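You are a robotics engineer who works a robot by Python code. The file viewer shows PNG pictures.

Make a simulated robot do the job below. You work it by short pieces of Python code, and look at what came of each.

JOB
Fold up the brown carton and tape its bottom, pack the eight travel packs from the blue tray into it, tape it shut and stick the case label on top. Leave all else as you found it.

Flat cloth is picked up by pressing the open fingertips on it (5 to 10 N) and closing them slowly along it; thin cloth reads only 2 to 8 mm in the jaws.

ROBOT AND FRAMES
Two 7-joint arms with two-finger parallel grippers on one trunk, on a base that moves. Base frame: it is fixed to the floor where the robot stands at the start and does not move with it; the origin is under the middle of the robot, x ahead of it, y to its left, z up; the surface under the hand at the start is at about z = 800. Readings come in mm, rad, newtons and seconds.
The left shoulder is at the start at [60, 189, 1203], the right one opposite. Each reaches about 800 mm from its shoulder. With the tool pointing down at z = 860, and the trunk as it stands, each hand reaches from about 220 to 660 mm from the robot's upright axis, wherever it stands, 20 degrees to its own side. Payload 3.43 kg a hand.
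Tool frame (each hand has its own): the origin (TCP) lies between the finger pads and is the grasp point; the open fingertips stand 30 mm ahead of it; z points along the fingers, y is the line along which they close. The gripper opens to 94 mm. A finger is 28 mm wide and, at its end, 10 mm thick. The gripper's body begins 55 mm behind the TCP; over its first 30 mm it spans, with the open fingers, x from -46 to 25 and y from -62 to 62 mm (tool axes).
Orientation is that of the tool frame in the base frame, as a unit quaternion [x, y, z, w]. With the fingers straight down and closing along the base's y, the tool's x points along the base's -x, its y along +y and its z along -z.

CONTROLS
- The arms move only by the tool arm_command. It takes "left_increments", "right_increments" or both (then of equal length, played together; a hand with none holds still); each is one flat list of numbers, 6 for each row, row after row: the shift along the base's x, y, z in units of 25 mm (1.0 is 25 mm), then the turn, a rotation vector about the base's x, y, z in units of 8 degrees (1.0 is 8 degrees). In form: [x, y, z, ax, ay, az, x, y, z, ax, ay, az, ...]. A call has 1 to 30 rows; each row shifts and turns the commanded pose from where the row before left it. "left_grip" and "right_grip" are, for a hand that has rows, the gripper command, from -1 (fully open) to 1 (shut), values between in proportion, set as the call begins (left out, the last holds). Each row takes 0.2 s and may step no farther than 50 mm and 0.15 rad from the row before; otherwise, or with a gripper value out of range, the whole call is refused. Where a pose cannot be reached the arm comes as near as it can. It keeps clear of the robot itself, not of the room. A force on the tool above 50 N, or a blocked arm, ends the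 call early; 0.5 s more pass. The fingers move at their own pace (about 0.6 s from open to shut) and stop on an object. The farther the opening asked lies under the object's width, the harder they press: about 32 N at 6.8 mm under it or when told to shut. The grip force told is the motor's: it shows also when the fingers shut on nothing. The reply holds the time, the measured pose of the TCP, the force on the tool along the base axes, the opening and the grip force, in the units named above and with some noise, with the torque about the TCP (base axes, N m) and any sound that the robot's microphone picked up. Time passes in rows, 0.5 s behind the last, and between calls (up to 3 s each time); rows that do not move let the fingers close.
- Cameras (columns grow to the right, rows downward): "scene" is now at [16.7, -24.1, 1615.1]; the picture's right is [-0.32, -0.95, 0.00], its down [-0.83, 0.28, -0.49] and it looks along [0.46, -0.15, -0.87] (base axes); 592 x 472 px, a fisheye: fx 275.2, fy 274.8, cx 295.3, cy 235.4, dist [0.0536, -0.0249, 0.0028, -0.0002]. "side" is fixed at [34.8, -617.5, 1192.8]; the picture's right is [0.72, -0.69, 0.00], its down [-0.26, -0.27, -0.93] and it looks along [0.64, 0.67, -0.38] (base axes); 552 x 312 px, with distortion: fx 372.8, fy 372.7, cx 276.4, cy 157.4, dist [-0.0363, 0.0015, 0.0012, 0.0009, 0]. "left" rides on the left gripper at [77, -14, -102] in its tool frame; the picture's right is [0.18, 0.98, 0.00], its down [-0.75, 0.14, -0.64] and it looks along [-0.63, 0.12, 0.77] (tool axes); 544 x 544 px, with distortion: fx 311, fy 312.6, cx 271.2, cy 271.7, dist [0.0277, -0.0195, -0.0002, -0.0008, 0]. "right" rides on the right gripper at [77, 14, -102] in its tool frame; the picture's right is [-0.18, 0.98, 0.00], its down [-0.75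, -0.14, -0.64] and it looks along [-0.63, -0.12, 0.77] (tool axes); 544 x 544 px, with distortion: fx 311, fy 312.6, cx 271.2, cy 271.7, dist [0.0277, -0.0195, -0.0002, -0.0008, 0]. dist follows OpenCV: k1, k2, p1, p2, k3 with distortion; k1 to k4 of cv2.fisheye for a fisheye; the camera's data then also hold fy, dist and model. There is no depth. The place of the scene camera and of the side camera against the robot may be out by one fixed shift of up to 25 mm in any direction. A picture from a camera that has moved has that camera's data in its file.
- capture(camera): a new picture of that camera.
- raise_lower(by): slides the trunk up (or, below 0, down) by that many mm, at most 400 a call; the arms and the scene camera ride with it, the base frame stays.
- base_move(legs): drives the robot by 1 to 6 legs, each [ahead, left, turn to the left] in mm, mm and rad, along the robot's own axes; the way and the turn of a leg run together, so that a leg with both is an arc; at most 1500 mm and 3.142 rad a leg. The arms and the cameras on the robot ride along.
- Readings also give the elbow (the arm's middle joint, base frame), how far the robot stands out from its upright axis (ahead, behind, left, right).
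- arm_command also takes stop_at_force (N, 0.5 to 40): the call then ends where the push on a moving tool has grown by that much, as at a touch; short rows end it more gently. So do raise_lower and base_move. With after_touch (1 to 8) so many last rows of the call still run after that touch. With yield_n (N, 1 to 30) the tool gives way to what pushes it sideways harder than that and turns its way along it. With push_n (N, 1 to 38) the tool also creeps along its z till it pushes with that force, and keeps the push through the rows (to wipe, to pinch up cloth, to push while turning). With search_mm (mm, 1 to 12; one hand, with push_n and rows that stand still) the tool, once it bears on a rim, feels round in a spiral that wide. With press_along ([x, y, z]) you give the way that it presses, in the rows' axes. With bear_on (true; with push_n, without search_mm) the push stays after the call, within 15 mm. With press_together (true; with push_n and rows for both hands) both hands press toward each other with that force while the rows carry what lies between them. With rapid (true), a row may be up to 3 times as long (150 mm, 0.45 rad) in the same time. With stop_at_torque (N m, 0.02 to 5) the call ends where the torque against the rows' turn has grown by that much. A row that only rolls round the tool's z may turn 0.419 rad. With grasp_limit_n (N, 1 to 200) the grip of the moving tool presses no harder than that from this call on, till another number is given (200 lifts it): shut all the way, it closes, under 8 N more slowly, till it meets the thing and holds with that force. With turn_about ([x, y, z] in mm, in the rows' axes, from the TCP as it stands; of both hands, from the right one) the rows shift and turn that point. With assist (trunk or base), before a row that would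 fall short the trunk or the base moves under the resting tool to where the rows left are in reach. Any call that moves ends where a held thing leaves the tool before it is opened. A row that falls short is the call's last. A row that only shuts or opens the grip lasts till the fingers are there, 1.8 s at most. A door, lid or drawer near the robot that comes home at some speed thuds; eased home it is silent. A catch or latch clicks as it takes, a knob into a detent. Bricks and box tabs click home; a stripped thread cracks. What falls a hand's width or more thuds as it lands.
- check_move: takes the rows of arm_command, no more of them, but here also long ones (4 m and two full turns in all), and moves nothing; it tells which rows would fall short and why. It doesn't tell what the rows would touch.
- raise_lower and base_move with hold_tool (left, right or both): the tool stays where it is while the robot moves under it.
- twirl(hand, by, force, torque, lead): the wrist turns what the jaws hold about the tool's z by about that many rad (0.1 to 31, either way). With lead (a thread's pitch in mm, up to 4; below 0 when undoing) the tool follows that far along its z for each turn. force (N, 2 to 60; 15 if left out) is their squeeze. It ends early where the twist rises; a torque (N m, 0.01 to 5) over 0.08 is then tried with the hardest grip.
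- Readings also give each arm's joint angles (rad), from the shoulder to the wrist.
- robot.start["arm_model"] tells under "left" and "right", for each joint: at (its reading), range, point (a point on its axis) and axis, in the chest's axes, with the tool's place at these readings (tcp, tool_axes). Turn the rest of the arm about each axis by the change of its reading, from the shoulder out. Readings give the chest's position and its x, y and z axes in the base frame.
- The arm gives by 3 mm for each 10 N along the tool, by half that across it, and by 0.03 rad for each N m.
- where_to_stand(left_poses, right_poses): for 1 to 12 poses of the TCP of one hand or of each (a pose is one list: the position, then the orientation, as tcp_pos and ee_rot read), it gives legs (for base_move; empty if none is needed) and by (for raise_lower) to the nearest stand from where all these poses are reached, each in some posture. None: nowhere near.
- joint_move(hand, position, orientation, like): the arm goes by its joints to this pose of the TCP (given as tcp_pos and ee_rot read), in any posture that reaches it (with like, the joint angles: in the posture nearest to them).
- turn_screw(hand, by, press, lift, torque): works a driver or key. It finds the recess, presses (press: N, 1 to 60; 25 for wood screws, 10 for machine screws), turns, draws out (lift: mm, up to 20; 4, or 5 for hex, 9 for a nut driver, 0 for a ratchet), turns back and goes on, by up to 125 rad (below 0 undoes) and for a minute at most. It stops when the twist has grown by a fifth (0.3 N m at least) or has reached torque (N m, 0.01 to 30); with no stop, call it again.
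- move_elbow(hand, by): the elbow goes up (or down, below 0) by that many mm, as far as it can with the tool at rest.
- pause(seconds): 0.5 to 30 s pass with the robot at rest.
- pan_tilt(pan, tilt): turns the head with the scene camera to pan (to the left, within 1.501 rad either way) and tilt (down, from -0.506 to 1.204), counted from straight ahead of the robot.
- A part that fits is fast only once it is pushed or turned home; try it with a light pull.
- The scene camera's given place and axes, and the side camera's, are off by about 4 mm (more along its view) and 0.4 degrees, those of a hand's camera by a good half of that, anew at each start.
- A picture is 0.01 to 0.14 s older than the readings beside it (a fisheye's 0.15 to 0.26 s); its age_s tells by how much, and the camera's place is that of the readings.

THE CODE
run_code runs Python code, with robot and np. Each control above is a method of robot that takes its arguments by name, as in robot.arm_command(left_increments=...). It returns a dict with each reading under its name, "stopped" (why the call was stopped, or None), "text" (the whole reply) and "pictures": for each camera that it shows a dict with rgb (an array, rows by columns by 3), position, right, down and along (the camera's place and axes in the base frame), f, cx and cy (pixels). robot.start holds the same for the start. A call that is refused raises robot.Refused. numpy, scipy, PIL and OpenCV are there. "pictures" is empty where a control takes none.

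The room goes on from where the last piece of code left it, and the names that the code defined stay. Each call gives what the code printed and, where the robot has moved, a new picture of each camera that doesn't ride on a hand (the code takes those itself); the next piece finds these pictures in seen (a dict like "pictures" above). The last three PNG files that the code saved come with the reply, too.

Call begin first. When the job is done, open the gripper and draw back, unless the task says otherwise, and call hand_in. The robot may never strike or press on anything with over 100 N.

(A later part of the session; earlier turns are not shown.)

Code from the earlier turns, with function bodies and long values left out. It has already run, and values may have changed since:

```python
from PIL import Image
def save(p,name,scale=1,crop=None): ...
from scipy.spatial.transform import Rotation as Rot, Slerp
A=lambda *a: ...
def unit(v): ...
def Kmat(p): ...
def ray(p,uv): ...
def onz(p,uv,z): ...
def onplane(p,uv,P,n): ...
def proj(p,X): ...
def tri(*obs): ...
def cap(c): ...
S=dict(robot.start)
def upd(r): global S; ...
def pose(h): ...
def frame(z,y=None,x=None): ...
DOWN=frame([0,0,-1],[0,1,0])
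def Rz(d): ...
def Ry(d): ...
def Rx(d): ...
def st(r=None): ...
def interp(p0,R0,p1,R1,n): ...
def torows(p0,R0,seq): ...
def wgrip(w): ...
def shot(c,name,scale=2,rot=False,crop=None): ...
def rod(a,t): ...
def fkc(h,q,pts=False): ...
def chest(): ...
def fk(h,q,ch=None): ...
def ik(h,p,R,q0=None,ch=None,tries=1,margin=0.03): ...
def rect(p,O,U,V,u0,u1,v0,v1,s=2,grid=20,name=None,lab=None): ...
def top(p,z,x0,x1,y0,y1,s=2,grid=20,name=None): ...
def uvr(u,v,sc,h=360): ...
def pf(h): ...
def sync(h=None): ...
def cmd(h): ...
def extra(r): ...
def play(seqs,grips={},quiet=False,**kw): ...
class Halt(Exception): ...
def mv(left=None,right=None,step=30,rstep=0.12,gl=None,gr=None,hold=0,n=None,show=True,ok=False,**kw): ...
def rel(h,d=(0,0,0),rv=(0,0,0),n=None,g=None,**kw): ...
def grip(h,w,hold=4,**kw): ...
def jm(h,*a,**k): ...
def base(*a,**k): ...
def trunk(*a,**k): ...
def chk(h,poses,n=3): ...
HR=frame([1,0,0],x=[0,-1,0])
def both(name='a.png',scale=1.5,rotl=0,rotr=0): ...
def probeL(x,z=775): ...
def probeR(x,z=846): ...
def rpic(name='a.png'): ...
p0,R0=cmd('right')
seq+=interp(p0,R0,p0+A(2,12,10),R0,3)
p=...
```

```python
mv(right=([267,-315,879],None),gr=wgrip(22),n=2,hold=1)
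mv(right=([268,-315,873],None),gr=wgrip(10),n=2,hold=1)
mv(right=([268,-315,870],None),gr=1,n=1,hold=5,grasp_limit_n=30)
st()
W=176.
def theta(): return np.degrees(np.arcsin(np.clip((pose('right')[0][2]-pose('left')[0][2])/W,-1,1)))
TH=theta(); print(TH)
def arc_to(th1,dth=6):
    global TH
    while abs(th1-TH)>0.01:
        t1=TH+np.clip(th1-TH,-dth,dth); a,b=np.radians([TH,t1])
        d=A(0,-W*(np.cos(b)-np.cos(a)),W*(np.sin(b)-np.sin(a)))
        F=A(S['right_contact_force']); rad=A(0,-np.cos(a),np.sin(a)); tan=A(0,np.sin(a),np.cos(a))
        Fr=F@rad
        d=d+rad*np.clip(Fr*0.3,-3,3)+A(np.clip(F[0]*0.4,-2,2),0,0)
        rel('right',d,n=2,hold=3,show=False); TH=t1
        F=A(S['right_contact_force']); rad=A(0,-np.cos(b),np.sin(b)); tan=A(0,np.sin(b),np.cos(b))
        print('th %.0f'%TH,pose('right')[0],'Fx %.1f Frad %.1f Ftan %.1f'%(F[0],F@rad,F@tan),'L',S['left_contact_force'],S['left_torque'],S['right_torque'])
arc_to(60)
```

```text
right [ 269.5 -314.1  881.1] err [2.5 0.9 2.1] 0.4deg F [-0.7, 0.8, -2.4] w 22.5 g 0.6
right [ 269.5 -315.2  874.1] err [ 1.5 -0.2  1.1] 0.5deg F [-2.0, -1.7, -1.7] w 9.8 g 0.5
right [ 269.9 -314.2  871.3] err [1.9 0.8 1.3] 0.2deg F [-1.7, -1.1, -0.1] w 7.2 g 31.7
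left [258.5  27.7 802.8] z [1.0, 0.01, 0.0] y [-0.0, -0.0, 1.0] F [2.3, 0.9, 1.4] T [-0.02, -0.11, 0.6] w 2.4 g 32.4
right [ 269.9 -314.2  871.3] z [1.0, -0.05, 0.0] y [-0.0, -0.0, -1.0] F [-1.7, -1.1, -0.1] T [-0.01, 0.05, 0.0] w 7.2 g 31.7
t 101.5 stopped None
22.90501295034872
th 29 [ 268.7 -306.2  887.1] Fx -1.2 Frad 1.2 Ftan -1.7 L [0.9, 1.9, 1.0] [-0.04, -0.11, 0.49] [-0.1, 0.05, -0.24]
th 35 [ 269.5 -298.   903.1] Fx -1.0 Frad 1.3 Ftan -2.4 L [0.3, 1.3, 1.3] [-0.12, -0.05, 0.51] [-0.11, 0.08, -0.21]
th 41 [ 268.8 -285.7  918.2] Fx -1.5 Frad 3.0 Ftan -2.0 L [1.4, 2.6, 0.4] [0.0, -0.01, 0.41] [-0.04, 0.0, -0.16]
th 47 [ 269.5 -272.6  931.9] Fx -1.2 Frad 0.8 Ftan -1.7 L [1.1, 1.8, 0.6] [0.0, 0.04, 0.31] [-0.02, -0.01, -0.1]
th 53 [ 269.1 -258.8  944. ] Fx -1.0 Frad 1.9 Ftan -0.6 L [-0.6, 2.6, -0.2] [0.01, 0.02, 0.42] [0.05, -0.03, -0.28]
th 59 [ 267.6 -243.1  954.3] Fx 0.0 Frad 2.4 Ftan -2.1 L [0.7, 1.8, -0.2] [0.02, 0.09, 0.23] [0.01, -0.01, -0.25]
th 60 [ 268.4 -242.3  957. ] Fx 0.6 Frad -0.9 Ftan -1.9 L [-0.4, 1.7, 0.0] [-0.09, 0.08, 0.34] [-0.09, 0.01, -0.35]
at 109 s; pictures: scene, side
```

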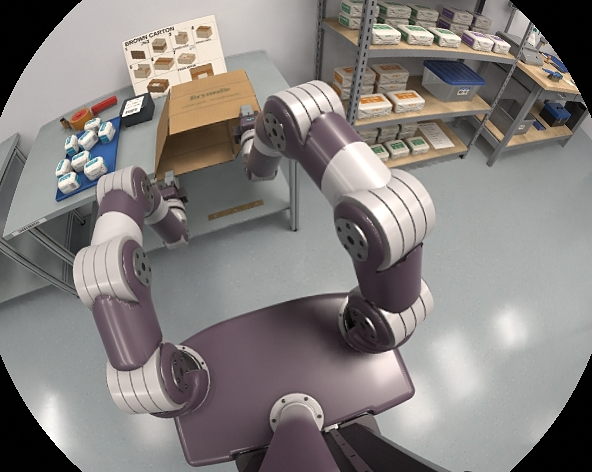

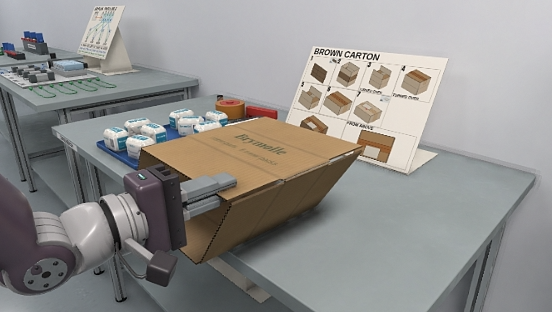

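```python
arc_to(90); s1=cap('side'); arc_to(116)
print(S['left_elbow'],S['right_elbow'])
```

```text
th 66 [ 270.  -226.6  965.1] Fx 0.3 Frad 0.5 Ftan -2.4 L [-0.2, 2.6, 0.4] [-0.07, 0.06, 0.28] [-0.05, 0.03, -0.25]
th 72 [ 268.1 -207.   971.7] Fx -0.3 Frad 2.4 Ftan -1.6 L [0.7, 1.6, -0.6] [0.02, 0.1, 0.36] [0.05, -0.05, -0.31]
th 78 [ 267.2 -191.6  976.7] Fx 1.1 Frad 0.4 Ftan -0.9 L [-0.9, 0.9, -0.3] [-0.01, 0.12, 0.3] [-0.02, 0.0, -0.39]
th 84 [ 268.5 -172.4  980.8] Fx 0.7 Frad 0.9 Ftan -1.3 L [0.0, 2.3, 0.2] [0.05, 0.12, 0.28] [0.04, -0.07, -0.38]
th 90 [ 268.5 -152.9  981.4] Fx 0.9 Frad 1.3 Ftan -1.0 L [-0.7, 1.1, -0.6] [0.06, 0.06, 0.26] [0.02, -0.1, -0.36]
th 96 [ 269.6 -136.2  980.9] Fx 0.7 Frad 0.7 Ftan -1.1 L [0.3, 0.2, 0.1] [0.06, 0.1, 0.26] [0.0, -0.04, -0.36]
th 102 [ 268.8 -116.8  979.4] Fx 0.1 Frad 1.2 Ftan -0.7 L [0.3, 0.7, 1.0] [0.03, 0.09, 0.31] [0.03, -0.09, -0.36]
th 108 [267.6 -99.4 973. ] Fx -0.2 Frad 1.7 Ftan -1.1 L [0.4, 0.3, -0.9] [0.01, 0.09, 0.22] [0.03, -0.14, -0.42]
th 114 [268.9 -81.4 968. ] Fx 0.5 Frad 2.5 Ftan -2.0 L [0.0, 0.7, 0.7] [0.02, 0.1, 0.18] [0.06, -0.14, -0.34]
th 116 [269.1 -74.  966.2] Fx 0.6 Frad 1.8 Ftan -1.9 L [0.3, 0.2, -0.1] [0.05, 0.13, 0.19] [0.05, -0.13, -0.38]
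[-20.0, 29.3, 1065.9] [-99.3, -179.9, 1150.0]
at 120 s; pictures: scene, side
```

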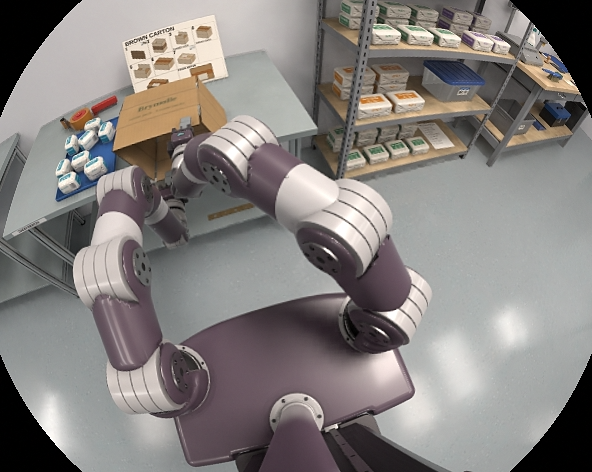

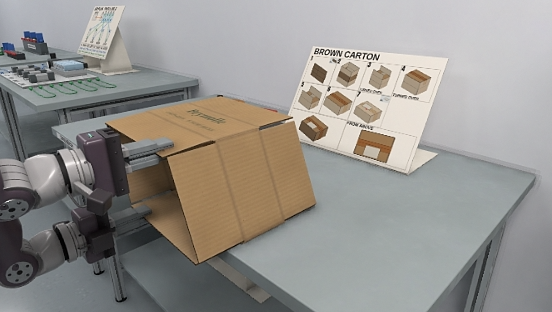

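```python
def meanF(sec=3):
    upd(robot.pause(seconds=sec)); return A(S['left_contact_force']),A(S['right_contact_force'])
def ftan():
    FL,FR=meanF(3); b=np.radians(TH); tan=A(0,np.sin(b),np.cos(b)); print('  mean Ftan R %.2f L %.2f'%(FR@tan,-FL@tan),FL,FR)
ftan()
for t in(108,100,90,82):
    arc_to(t,8); ftan()
```

```text
mean Ftan R -0.29 L 1.03 [-0.5 -1.2 -0.1] [1.3 0.7 2.1]
th 108 [269.  -99.4 974.8] Fx 0.6 Frad 2.1 Ftan -0.4 L [1.1, 1.2, -1.0] [0.06, 0.11, 0.15] [0.08, -0.11, -0.02]
  mean Ftan R -0.46 L -1.30 [ 0.9  1.2 -0.5] [-0.1  0.   1.5]
th 100 [ 268.2 -124.9  981.7] Fx -0.3 Frad 1.0 Ftan -0.2 L [-0.4, -0.3, -0.4] [0.03, 0.07, -0.01] [0.0, -0.08, 0.06]
  mean Ftan R -0.53 L -0.35 [0.7 0.5 0.8] [ 0.4 -0.4  0.8]
th 92 [ 268.8 -146.4  984.4] Fx -0.7 Frad -0.7 Ftan -0.7 L [0.6, -0.5, 0.9] [0.02, 0.02, -0.09] [0.03, -0.01, 0.14]
th 90 [ 270.8 -152.6  985.4] Fx -0.3 Frad -0.2 Ftan 0.2 L [0.7, 0.1, 1.1] [0.02, 0.0, -0.03] [0.01, 0.04, 0.09]
  mean Ftan R -0.10 L -0.50 [1.  0.5 1.4] [-0.4 -0.1 -0.6]
th 82 [ 270.  -179.   983.6] Fx -1.6 Frad -0.0 Ftan 0.3 L [0.4, 0.1, 0.0] [0.03, -0.01, -0.16] [0.02, 0.05, 0.29]
  mean Ftan R -0.48 L -0.16 [ 0.   0.3 -1. ] [-0.8 -0.5  0.1]
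at 141 s; pictures: scene, side
```

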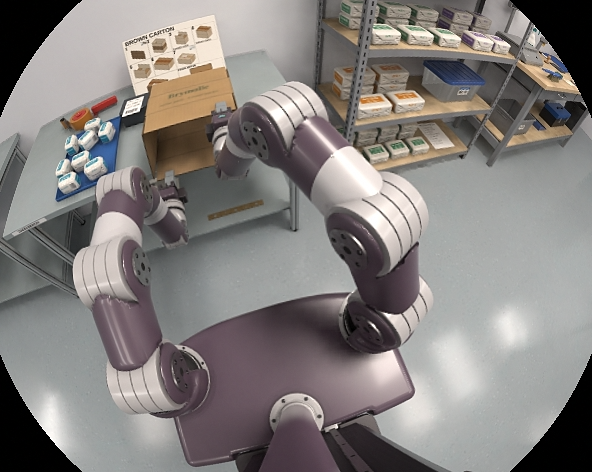

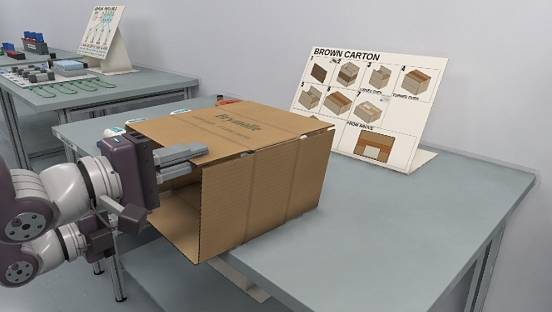

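```python
arc_to(106,8); arc_to(90,8)
grip('right',24,hold=6)
upd(robot.pause(seconds=3))
s=cap('side'); save(s,'a.png',3,(60,60,400,290)); st()
```

```text
th 90 [ 268.5 -153.5  984.6] Fx 0.6 Frad -0.3 Ftan -0.0 L [-0.2, 0.2, 0.6] [0.04, 0.04, -0.05] [0.04, -0.03, -0.07]
th 98 [ 268.6 -130.2  984.2] Fx 0.3 Frad 0.9 Ftan -0.0 L [-0.3, 0.2, -0.1] [0.02, 0.07, 0.11] [0.03, -0.03, -0.22]
th 106 [ 268.1 -105.   977.8] Fx 0.9 Frad 1.7 Ftan -0.6 L [-0.7, 0.1, -0.7] [0.04, 0.09, 0.09] [0.05, -0.07, -0.18]
th 98 [ 269.2 -128.8  983.2] Fx 0.3 Frad -0.1 Ftan -0.7 L [-0.2, 0.6, -0.3] [0.04, 0.07, 0.07] [0.03, 0.01, -0.07]
th 90 [ 269.6 -152.7  985.4] Fx -0.4 Frad -1.1 Ftan -0.4 L [0.6, 0.3, 0.2] [0.04, 0.05, -0.09] [-0.01, 0.04, 0.14]
right [ 269.4 -152.8  985.3] err [2.  1.6 0.8] 0.3deg F [0.1, -0.9, 0.2] w 24.1 g 0.1
left [259.1  26.9 801.8] z [1.0, -0.0, -0.0] y [0.0, -0.0, 1.0] F [-0.5, -0.1, 1.2] T [0.05, 0.05, -0.04] w 2.4 g 32.3
right [ 269.4 -152.8  985.3] z [1.0, -0.04, 0.0] y [0.0, -0.0, -1.0] F [0.7, -0.5, 0.1] T [-0.02, -0.01, -0.01] w 24.1 g 0.1
t 151.7 stopped None
at 152 s; pictures: scene, side, a.png
```

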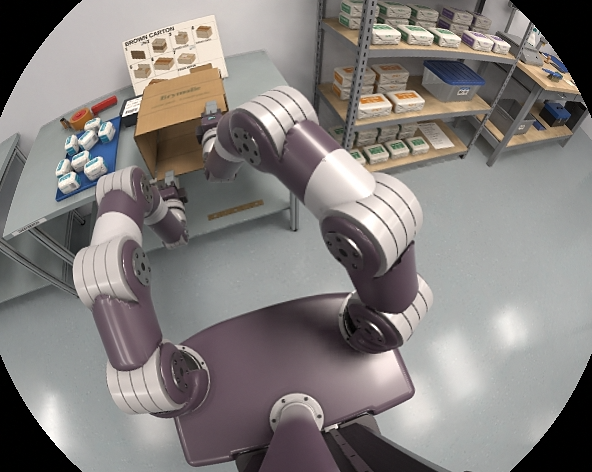

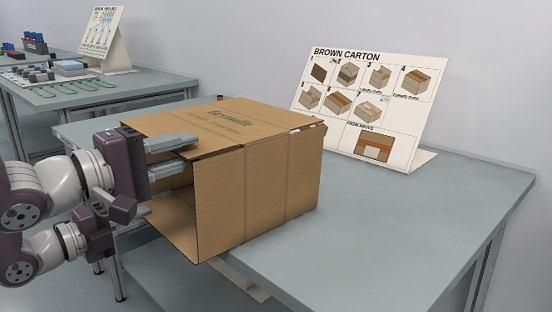

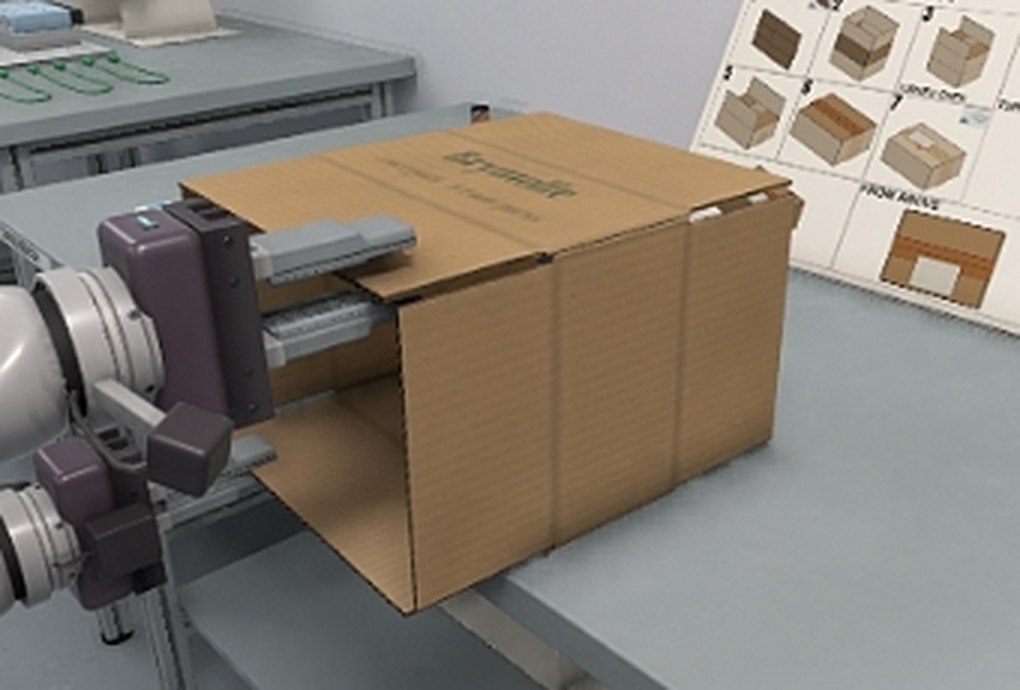

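```python
grip('left',24,hold=4)
mv(left=([190,25,802],None),right=([190,-153,985],None),step=15)
mv(left=([150,100,860],None))
base([0,275,-0.002])
st()
print(S['right_joint angles'],S['left_joint angles'])
```

```text
left [259.7  26.4 803.3] err [1.7 1.4 0.8] 0.4deg F [0.1, 0.2, 0.3] w 24.4 g 0.1
left [192.7  27.3 804.4] err [2.7 2.3 2.4] 0.4deg F [0.0, 0.6, -1.1] w 24.4 g 0.1
right [ 192.4 -152.2  985.4] err [2.4 0.8 0.4] 0.3deg F [-0.6, 0.0, 0.4] w 24.1 g 0.0
left [152.6 100.  864.1] err [2.6 0.  4.1] 0.4deg F [-0.9, -0.2, 0.7] w 24.4 g 0.1
base [-376.3, 112.7, 0.004] chest [-375.1, 114.7, 1007.0] None
left [150.1 363.7 863.5] z [1.0, -0.0, -0.01] y [0.01, -0.0, 1.0] F [0.0, 0.0, 0.3] T [0.01, -0.04, 0.03] w 24.4 g 0.0
right [190.9 110.8 986. ] z [1.0, -0.04, 0.0] y [0.0, 0.0, -1.0] F [-0.7, 0.4, 0.5] T [0.0, -0.02, 0.04] w 24.1 g 0.0
t 158.6 stopped None
[-0.565, 0.342, 0.656, 1.682, 0.661, -1.201, -1.848] [0.22, 0.682, 0.628, 1.932, -0.229, -1.669, -1.593]
at 159 s; pictures: scene, side
```

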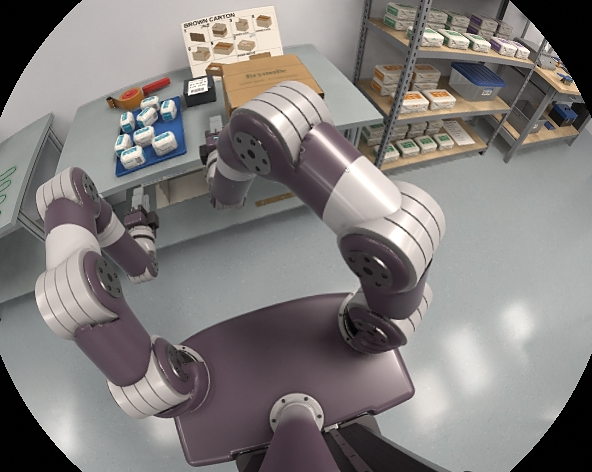

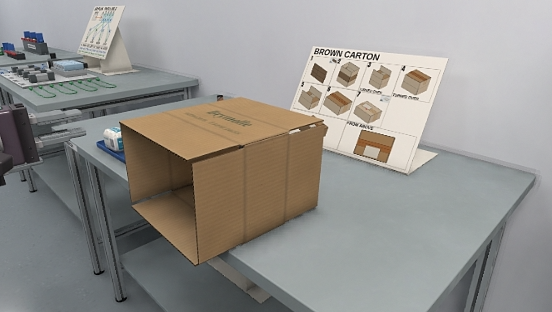

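```python
mv(right=([150,-72,985],HR))
pb=cap('right')
Rl=frame([-0.1,-0.25,-1],x=[0.5,1,0])
e,q=ik('left',[-20,400,760],Rl,q0=[0.2,0.9,0.8,1.2,0,0.3,-1.57]); print(e,q)
jm('left',[-20,400,760],Rl,q)
pa=shot('left','b.png',2)
rect(pb,[268,0,0],[0,-1,0],[0,0,1],-100,220,780,1020,3,20,'a.png',lab=(-1,1));
```

```text
right [151.  -71.1 984.7] err [ 1.   0.9 -0.3] 0.4deg F [-0.3, -1.4, 0.6] w 24.1 g 0.0
0.001438803658295348 [ 0.4  0.3  0.9  1.6  0.3  0.6 -2.7]
jm left [-19.2 398.6 760. ] err [ 0.8 -1.4  0. ] 0.2 [0.424, 0.337, 0.737, 1.66, 0.316, 0.625, -2.742] None
at 164 s; pictures: scene, side, b.png, a.png
```

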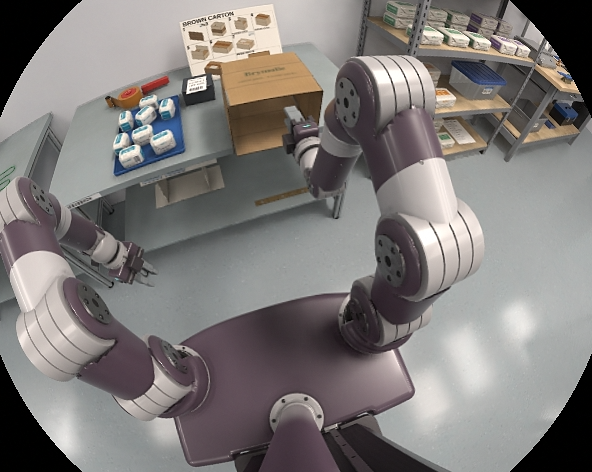

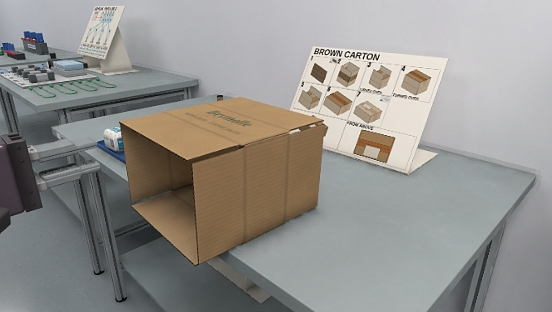

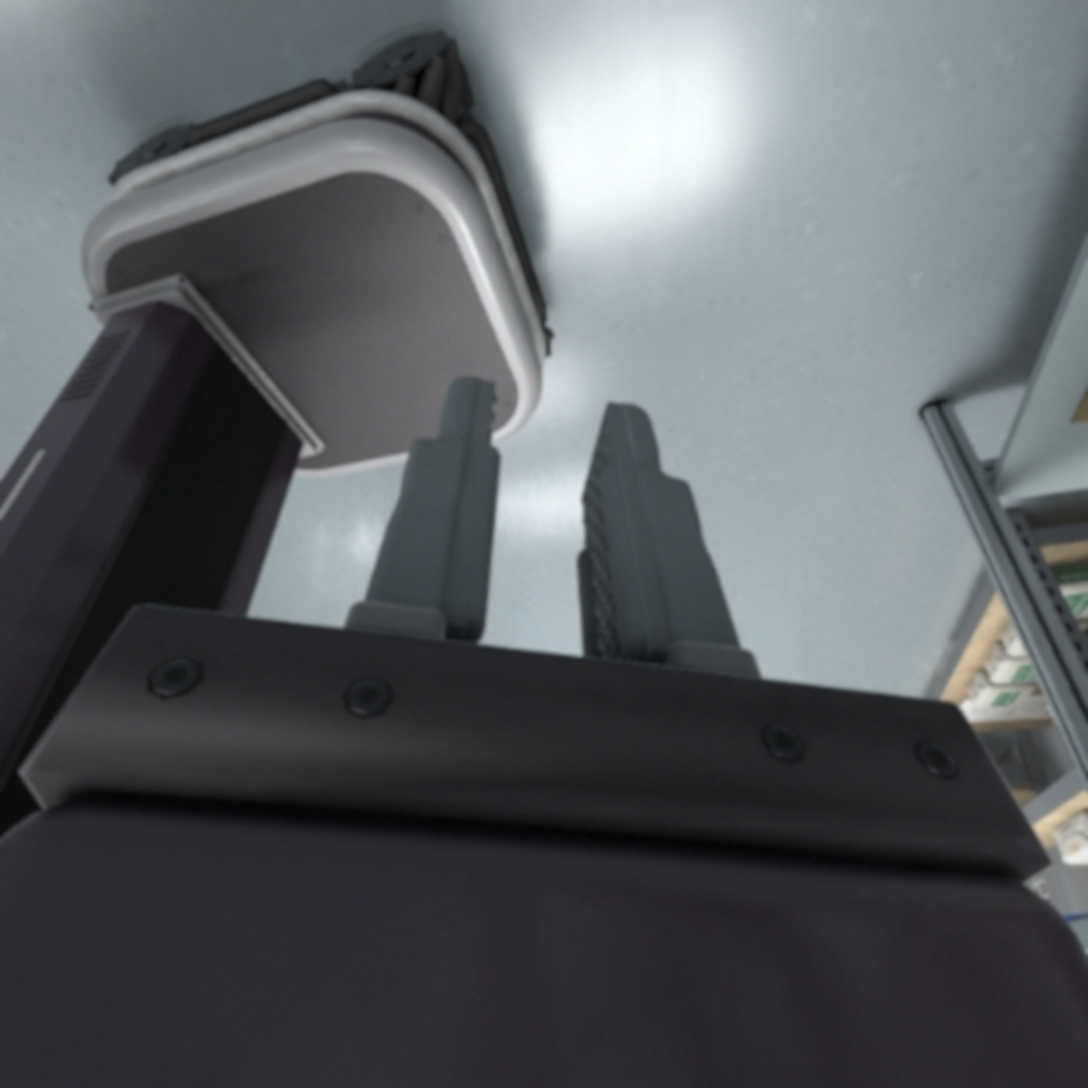

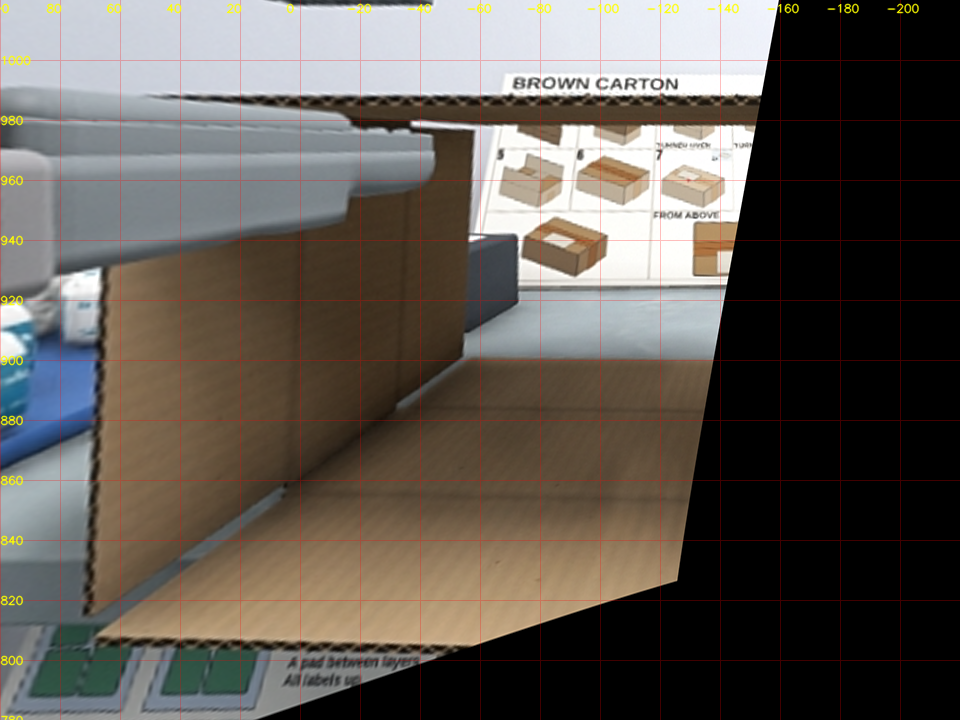

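```python
foot=onz(pa,(467,202),0); print('foot',foot)
print('shelf corner',onplane(pa,(500,248),foot+A(20,0,0),A(1,0,0)))
print('wheel front',onz(pa,(222,18),50),onz(pa,(275,165),50),'rear',onz(pa,(56,88),50))
for z in(150,200,250,300): print(z,onz(pa,(243,80),z),onz(pa,(270,190),z),onz(pa,(42,125),z))
sc=seen['scene']
print('shelf edge by scene',[onz(sc,uv,z) for z in(150,200,250) for uv in[(150,251),(300,205)]])
mv(left=([20,380,900],DOWN))
def pitchpath(y):
    ps=[([290,y,985],HR),([300,y,1060],HR)]
    for a in range(10,91,10):
        t=a/90; ps.append(([300-130*t,y,1060+30*t],Ry(a)*HR))
    return ps
print(chk('right',pitchpath(-73),1))
```

```text
foot [ 432.2 -412.8   -0. ]
shelf corner [ 452.2 -396.2  221.8]
wheel front [-169.3  309.1   50. ] [-159.8  -55.7   50. ] rear [-614.7  292.4   50. ]
150 [-146.3  227.2  150. ] [-173.8  -60.3  150. ] [-635.6  261.1  150. ]
200 [-134.8  246.9  200. ] [-160.3  -19.7  200. ] [-588.5  278.4  200. ]
250 [-123.3  266.6  250. ] [-146.7   21.   250. ] [-541.4  295.7  250. ]
300 [-111.7  286.3  300. ] [-133.2   61.6  300. ] [-494.3  312.9  300. ]
shelf edge by scene [array([461.8, 662.3, 150. ]), array([ 482. , -215.5,  150. ]), array([429.2, 639.7, 200. ]), array([ 448.6, -203.3,  200. ]), array([396.6, 617. , 250. ]), array([ 415.2, -191.1,  250. ])]
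left [ 20.4 380.4 899.9] err [ 0.4  0.4 -0.1] 0.4deg F [0.2, 0.5, 0.1] w 24.4 g 0.1
right hand would fall short: row 9, 10, 11 (row 9: joint 6 at its end (1 is at the shoulder); short by 7.0 mm and 0.087 rad; the last pose is in reach with the trunk moved by 250.0 mm; with assist the robot looks for a place from which the rows are in reach)
at 168 s; pictures: scene, side
```

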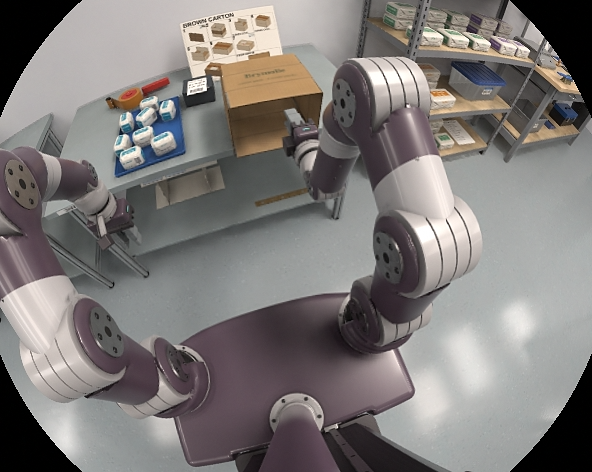

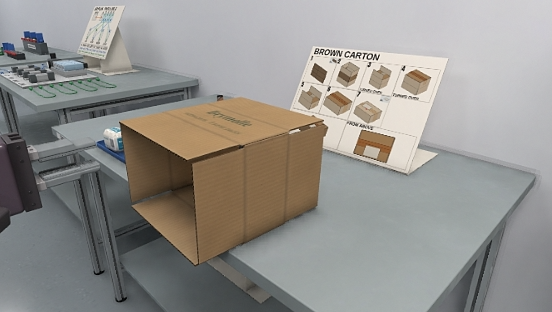

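```python
mv(right=([230,-70,986],Rz(-1)*HR),gr=wgrip(30))
mv(right=([292,-70,986],None),step=15,hold=1)
rel('right',g=1,hold=5)
mv(right=([292,-70,1000],None),step=7,hold=4)
print(meanF(2),S['right_torque'])
trunk(150)
print(meanF(2),S['right_torque']); st()
```

```text
right [228.7 -67.  986.3] err [-1.3  3.   0.3] 0.5deg F [0.2, -0.3, 0.7] w 30.0 g 0.1
right [292.  -69.7 984.2] err [ 0.   0.3 -1.8] 0.5deg F [-0.6, 0.9, 0.4] w 30.0 g 0.0
right [291.9 -70.2 984. ] err [-0.1 -0.2 -2. ] 0.3deg F [-0.4, 0.3, -0.1] w 7.2 g 31.8
right [293.5 -66.8 998.6] err [ 1.5  3.2 -1.4] 0.3deg F [-0.1, 0.6, -1.4] w 7.2 g 32.6
(array([-1. , -0.3,  0.5]), array([-0.7,  0.4, -0.8])) [-0.03, 0.16, -0.01]
chest [-375.2, 115.4, 1162.7] None
(array([-0.5,  0.3,  1.4]), array([ 0.2, -0.2, -0.9])) [-0.02, 0.16, -0.01]
left [  21.9  380.2 1050.1] z [-0.01, 0.0, -1.0] y [0.0, 1.0, 0.0] F [-0.5, 0.3, 1.4] T [-0.01, 0.02, 0.02] w 24.4 g 0.1
right [ 292.5  -68.6 1149.1] z [1.0, -0.01, 0.0] y [0.0, -0.0, -1.0] F [0.2, -0.2, -0.9] T [-0.02, 0.16, -0.01] w 7.2 g 31.8
t 180.4 stopped None
at 180 s; pictures: scene, side
```

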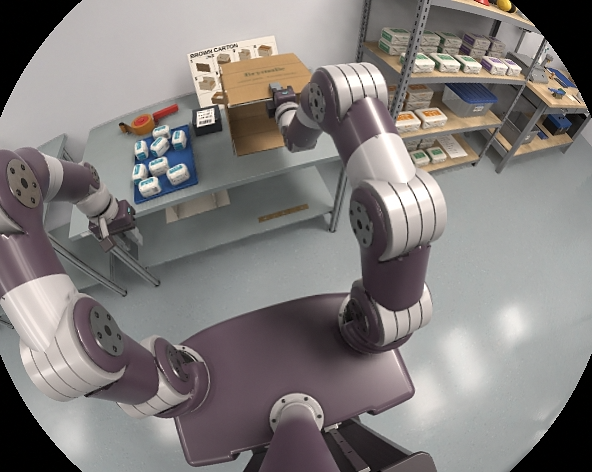

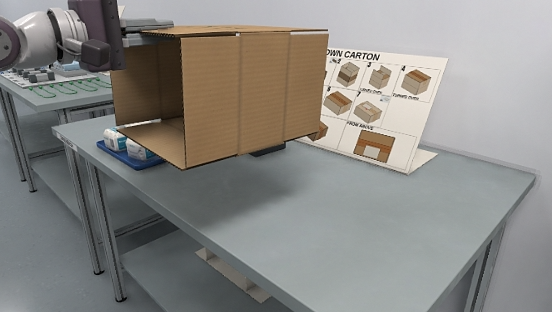

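```python
trunk(150)
ys=S['chest position'][1]-189.3
Rb=Rz(0.25)*HR
ps=[([250,ys+0.5,1270],Rb)]
for a in np.arange(6,91,6):
    t=a/90; ps.append(([250-160*t,ys+0.5,1270-130*t],Ry(a)*Rb))
print(chk('right',ps,1))
mv(right=ps[0])
r=play({'right':[(A(p),R) for p,R in ps[1:]]}); st(); print(S['right_joint angles'])
```

```text
chest [-373.0, 115.0, 1310.5] None
every row is in reach
right [ 248.3  -69.9 1270.8] err [-1.7  3.9  0.8] 0.5deg F [0.3, -0.3, -0.9] w 7.2 g 31.7
left [  21.5  380.4 1199.3] z [-0.01, 0.0, -1.0] y [0.0, 1.0, 0.0] F [-0.3, 0.2, 0.6] T [-0.01, 0.0, 0.02] w 24.4 g 0.1
right [  89.1  -71.8 1140.8] z [0.0, 0.0, -1.0] y [-1.0, 0.0, 0.0] F [-0.2, 0.3, -2.4] T [0.0, -0.11, -0.03] w 7.2 g 32.0
t 187.1 stopped None
[0.003, 0.492, 0.281, 1.717, 0.002, 0.649, -1.567]
at 187 s; pictures: scene, side
```

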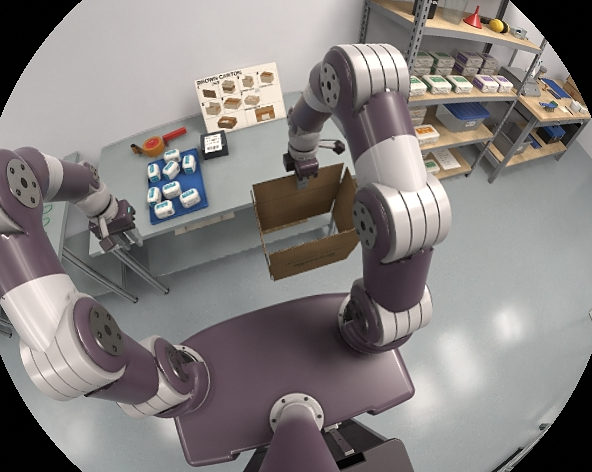

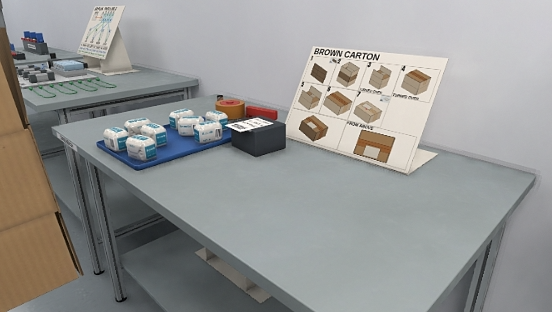

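```python
mv(right=([80,-95,1140],DOWN))
base([390,-305,-0.004])
mv(right=([490,-278,1085],DOWN))
r=mv(right=([490,-278,1050],None),step=4,stop_at_force=2.5)
st()
```

```text
right [  79.   -95.2 1139.5] err [-1.  -0.2 -0.5] 0.5deg F [-0.1, 0.8, -2.1] w 7.2 g 32.0
base [20.5, -184.0, 0.0] chest [23.4, -187.8, 1309.9] None
right [ 487.6 -278.  1082.5] err [-2.4  0.  -2.5] 0.1deg F [-0.6, 0.6, -2.4] w 7.2 g 31.5
  > stopped in row 8 (right hand): the force on the tool changed by as much as was asked; the commanded pose now lies on the row's line, as far along as the tool got
right [ 490.4 -278.5 1060.8] err [ 0.4 -0.5 10.8] 0.4deg F [-0.3, -0.1, -0.3] w 7.2 g 32.0
left [ 420.4   75.9 1199.6] z [-0.0, 0.0, -1.0] y [0.01, 1.0, 0.0] F [-0.6, 0.2, -0.3] T [0.0, -0.02, -0.02] w 24.4 g 0.0
right [ 490.4 -278.5 1060.8] z [0.0, 0.0, -1.0] y [0.0, 1.0, 0.0] F [-0.3, -0.1, -0.3] T [-0.05, -0.12, 0.05] w 7.2 g 32.0
t 197.6 stopped stopped in row 8 (right hand): the force on the tool changed by as much as was asked; the commanded pose now lies on the row's line, as far along as the tool got
at 198 s; pictures: scene, side
```

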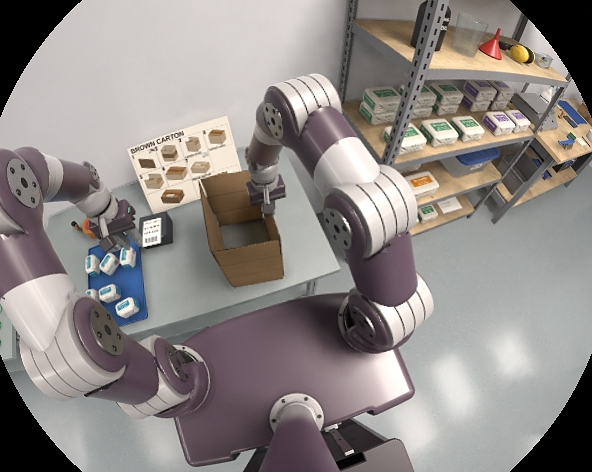

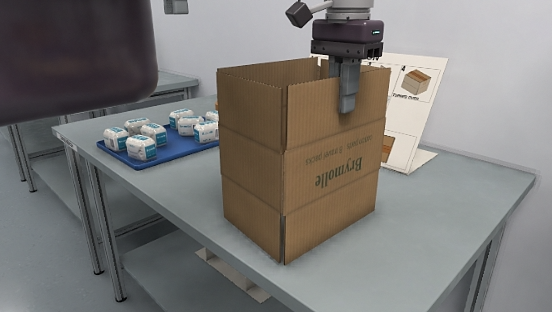

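```python
upd(robot.pan_tilt(pan=0,tilt=1.0))
mv(left=([440,-90,1200],DOWN),gl=-1)
pa=cap('left')
top(pa,1080,330,660,-320,-60,3,20,'a.png');
```

```text
left [ 443.   -88.4 1199.9] err [ 3.   1.6 -0.1] 0.3deg F [0.5, 0.2, -0.6] w 94.1 g 0.0
at 201 s; pictures: scene, side, a.png
```

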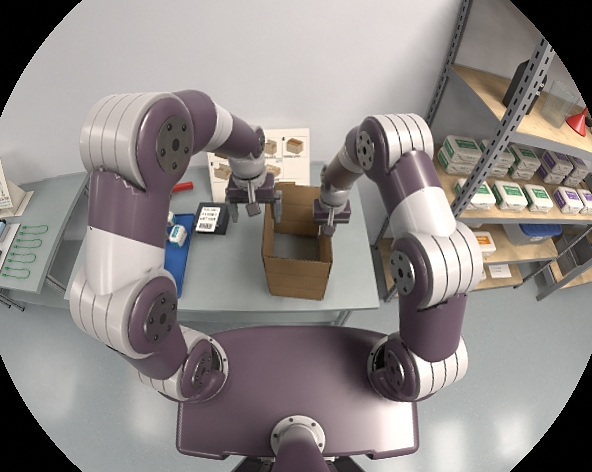

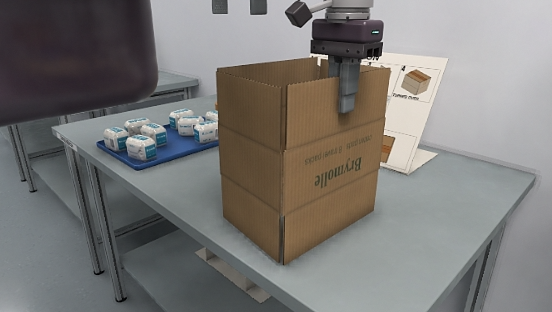

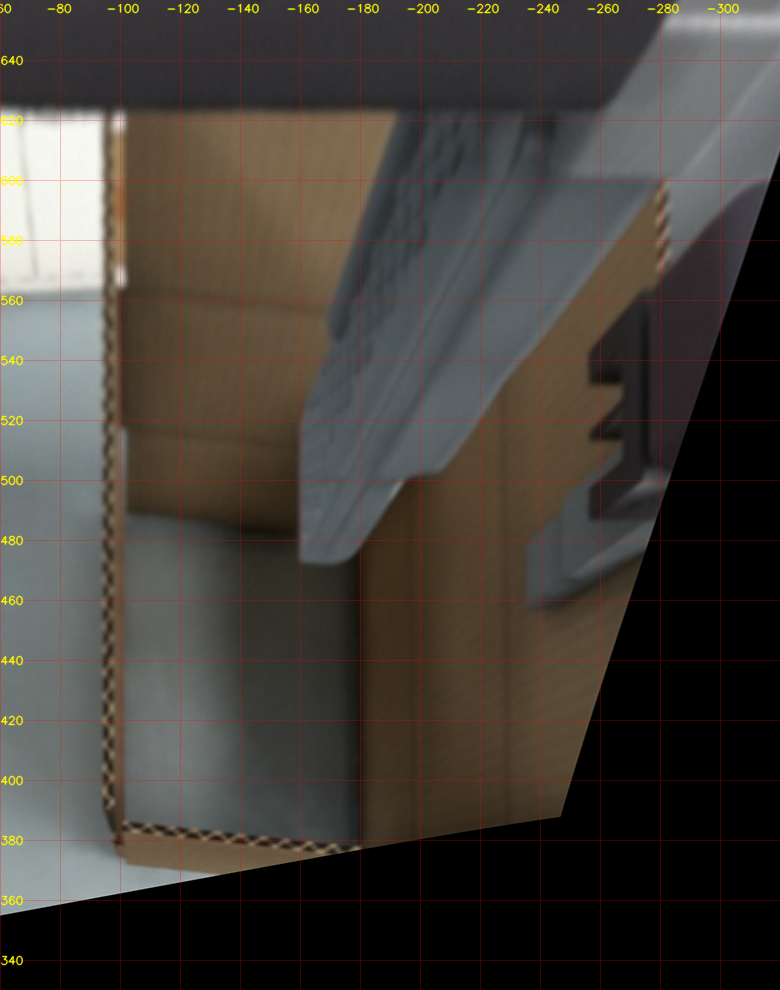

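```python
mv(left=([510,-96,1130],DOWN),gl=wgrip(36))
mv(left=([510,-96,1062],DOWN),step=15,hold=1)
rel('left',g=1,hold=5)
PH=6.5
def shear_to(ph1,dph=6):
    global PH
    while abs(ph1-PH)>0.01:
        t1=PH+np.clip(ph1-PH,-dph,dph); a,b=np.radians([PH,t1])
        d=A(179*(np.sin(b)-np.sin(a)),179*(np.cos(b)-np.cos(a)),0)
        F=A(S['left_contact_force']); rad=A(np.sin(a),np.cos(a),0)
        rel('left',d+rad*np.clip(F@rad*0.2,-2,2),n=2,hold=2,show=False); PH=t1
        print('ph %.1f'%PH,pose('left')[0],S['left_contact_force'],S['left_torque'])
shear_to(-25)
print(meanF(4))
shear_to(-2,8)
grip('left',30,hold=5)
mv(left=([440,-120,1200],DOWN))
upd(robot.pause(seconds=5))
pa=cap('left'); top(pa,1080,330,660,-320,-60,3,20,'a.png');
```

```text
left [ 509.2  -95.8 1130.6] err [-0.8  0.2  0.6] 0.3deg F [-0.7, 0.5, 0.2] w 36.0 g 0.0
left [ 510.1  -95.7 1061.1] err [ 0.1  0.3 -0.9] 0.3deg F [0.2, -0.1, 0.1] w 36.0 g 0.0
left [ 510.1  -96.  1061.5] err [ 0.1  0.  -0.5] 0.2deg F [-0.4, -2.2, 0.0] w 6.9 g 31.9
ph 0.5 [ 492.9  -94.5 1062. ] [-0.2, 1.0, 0.4] [0.05, -0.02, -0.01]
ph -5.5 [ 472.4  -96.8 1062.3] [1.2, 0.2, 0.9] [0.05, -0.22, 0.01]
ph -11.5 [ 454.7  -97.7 1062.7] [-0.3, -2.6, 0.2] [-0.06, -0.13, -0.01]
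ph -17.5 [ 435.8 -101.9 1062. ] [1.6, -1.2, -0.3] [-0.1, -0.05, 0.04]
ph -23.5 [ 418.7 -109.1 1063.6] [0.5, 1.3, -0.4] [-0.01, -0.07, 0.04]
ph -25.0 [ 415.2 -110.8 1062.9] [1.1, -0.5, -0.2] [0.01, -0.12, 0.07]
(array([ 0.8, -0.2,  0.4]), array([-1.3,  0.7,  1.7]))
ph -17.0 [ 435.7 -102.2 1061.4] [1.3, -2.6, 0.6] [-0.04, 0.08, 0.01]
ph -9.0 [ 461.6  -98.3 1061.5] [0.1, 1.5, -0.3] [0.08, 0.09, 0.0]
ph -2.0 [ 482.5  -95.5 1062.9] [0.4, 1.0, 0.1] [0.01, 0.0, -0.06]
left [ 482.3  -95.5 1063. ] err [-1.4  0.7  1. ] 0.3deg F [0.4, -0.8, 0.7] w 30.2 g 0.0
left [ 440.5 -121.2 1198.1] err [ 0.5 -1.2 -1.9] 0.3deg F [0.6, 0.2, 0.0] w 30.2 g 0.1
at 226 s; pictures: scene, side, a.png
```

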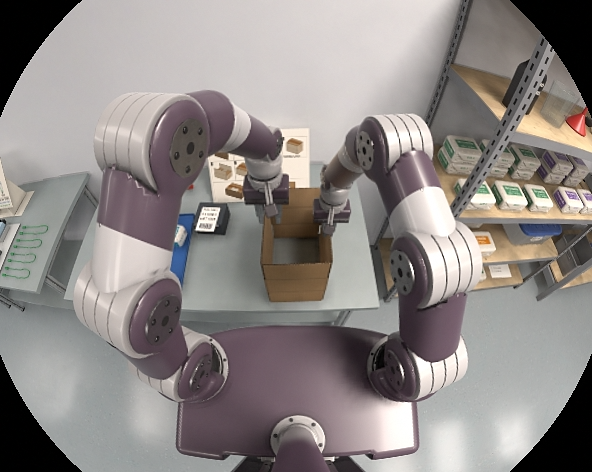

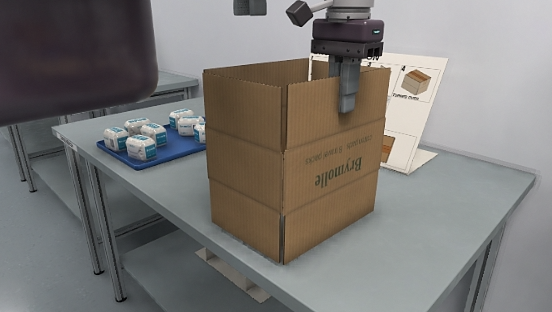

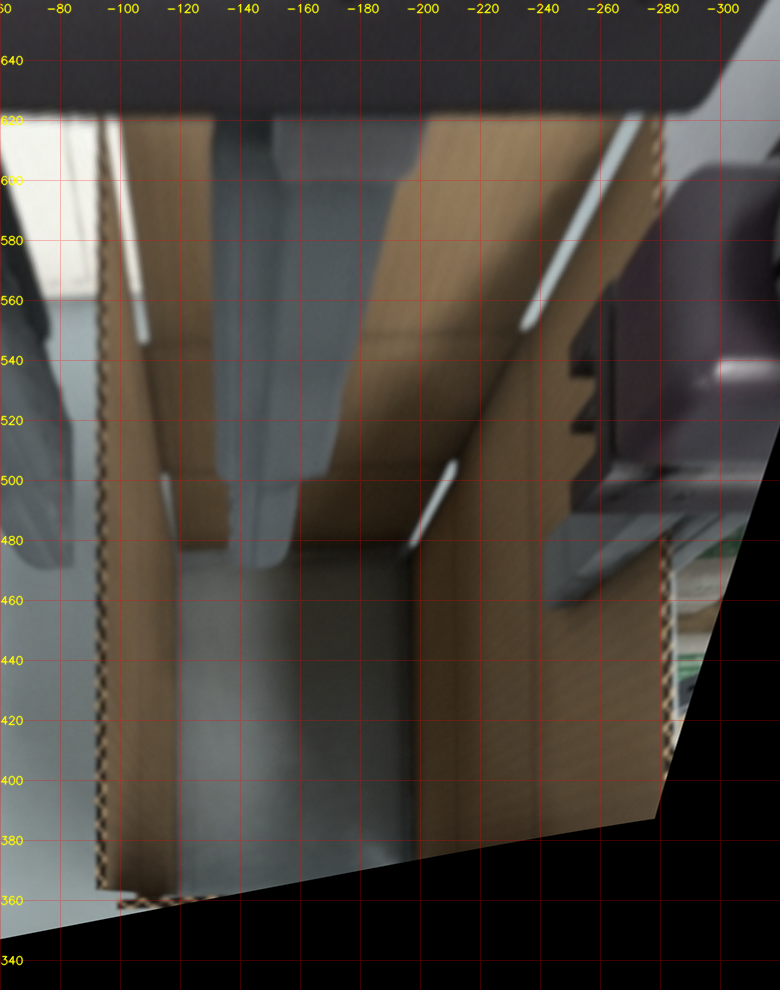

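```python
def about(h,P,rv,d=(0,0,0),n=None,**kw):
    p,R=cmd(h); rv=np.radians(A(rv)); n=n or max(1,int(np.ceil(np.linalg.norm(rv)/0.07)))
    seq=[]
    for k in range(1,n+1):
        Q=Rot.from_rotvec(rv*k/n); seq.append((A(P)+Q.apply(p-A(P))+A(d)*k/n,Q*R))
    seq+=[seq[-1]]*kw.pop('hold',0)
    g=kw.pop('g',None)
    r=play({h:seq},{} if g is None else {h:g},**kw); pf(h); return r
about('right',[490,-278,993],[20,0,0])
RL=Rz(-90)*DOWN
mv(left=([335,-178,1160],RL),gl=1)
mv(left=([340,-178,1079],RL),step=20)
def minorpath(xh,sg,zh,y,R,r=60,p0=0,p1=115,dp=10):
    seq=[]
    for ph in list(np.arange(p0,p1,dp))+[p1]:
        a=np.radians(ph); off=-10 if ph<=80 else (10 if ph>=100 else (ph-90))
        rr=r if ph<=80 else (r-20 if ph>=100 else r-(ph-80))
        seq.append((A(xh+sg*(rr*np.sin(a)-2*np.cos(a)+off),y,zh+rr*np.cos(a)+2*np.sin(a)+30),R))
    return seq
seq=minorpath(360,1,989,-178,RL,r=62,p1=60)
play({'left':seq+[seq[-1]]*3}); st()
```

```text
right [ 490.6 -303.6 1053.9] F [ 0.5 -0.8 -1.1] T [-0.15, 0.01, 0.0] w 7.2 
left [ 335.8 -176.5 1159.3] err [ 0.8  1.5 -0.7] 0.4deg F [0.4, -1.0, -0.8] w 0.0 g 25.1
left [ 342.2 -176.1 1080.2] err [2.2 1.9 1.2] 0.2deg F [-0.6, 0.5, 0.5] w 0.0 g 24.9
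left [ 402.2 -176.5 1051. ] z [0.0, 0.0, -1.0] y [1.0, -0.0, 0.0] F [-0.1, 0.9, 2.0] T [0.01, -0.01, 0.01] w 0.0 g 25.1
right [ 490.4 -303.7 1054.1] z [0.0, 0.34, -0.94] y [-0.0, 0.94, 0.34] F [1.3, -0.2, -3.1] T [-0.32, -0.02, -0.04] w 7.2 g 32.2
t 234.2 stopped None
at 234 s; pictures: scene, side
```

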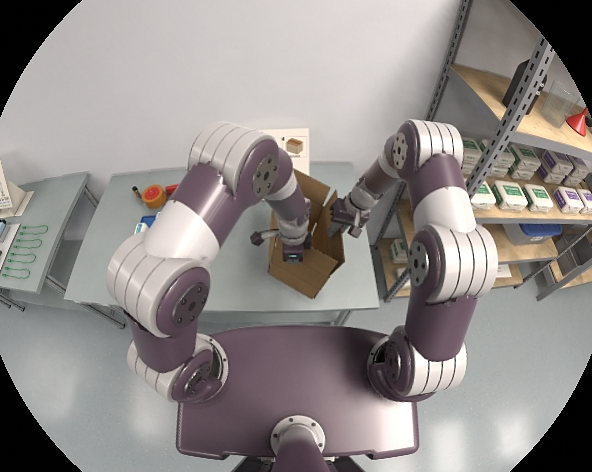

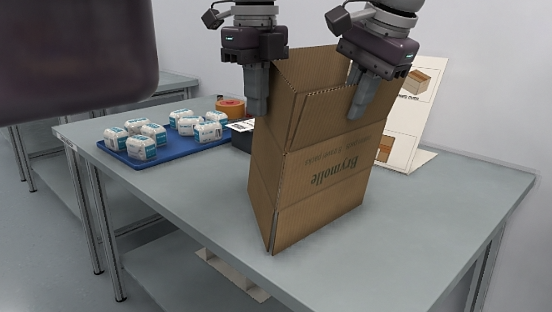

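```python
mv(left=([370,-178,1075],RL),step=10)
mv(left=([350,-150,1170],RL))
about('right',[490,-278,993],[-20,0,0])
mv(left=([440,-100,1200],DOWN),gl=wgrip(36))
pa=cap('left'); top(pa,1080,330,660,-320,-60,3,20,'a.png');
```

```text
left [ 372.7 -176.8 1074.4] err [ 2.7  1.2 -0.6] 0.3deg F [0.0, 0.3, -0.5] w 0.0 g 24.2
left [ 351.9 -149.7 1169.6] err [ 1.9  0.3 -0.4] 0.3deg F [1.0, -0.2, 0.4] w 0.0 g 25.0
right [ 489.4 -277.6 1059.4] F [ 0.7 -0.5  0.4] T [0.0, -0.11, -0.04] w 7.2 
left [ 440.2  -98.7 1200.8] err [0.2 1.3 0.8] 0.4deg F [-0.2, -0.6, -0.3] w 35.7 g 0.1
at 242 s; pictures: scene, side, a.png
```

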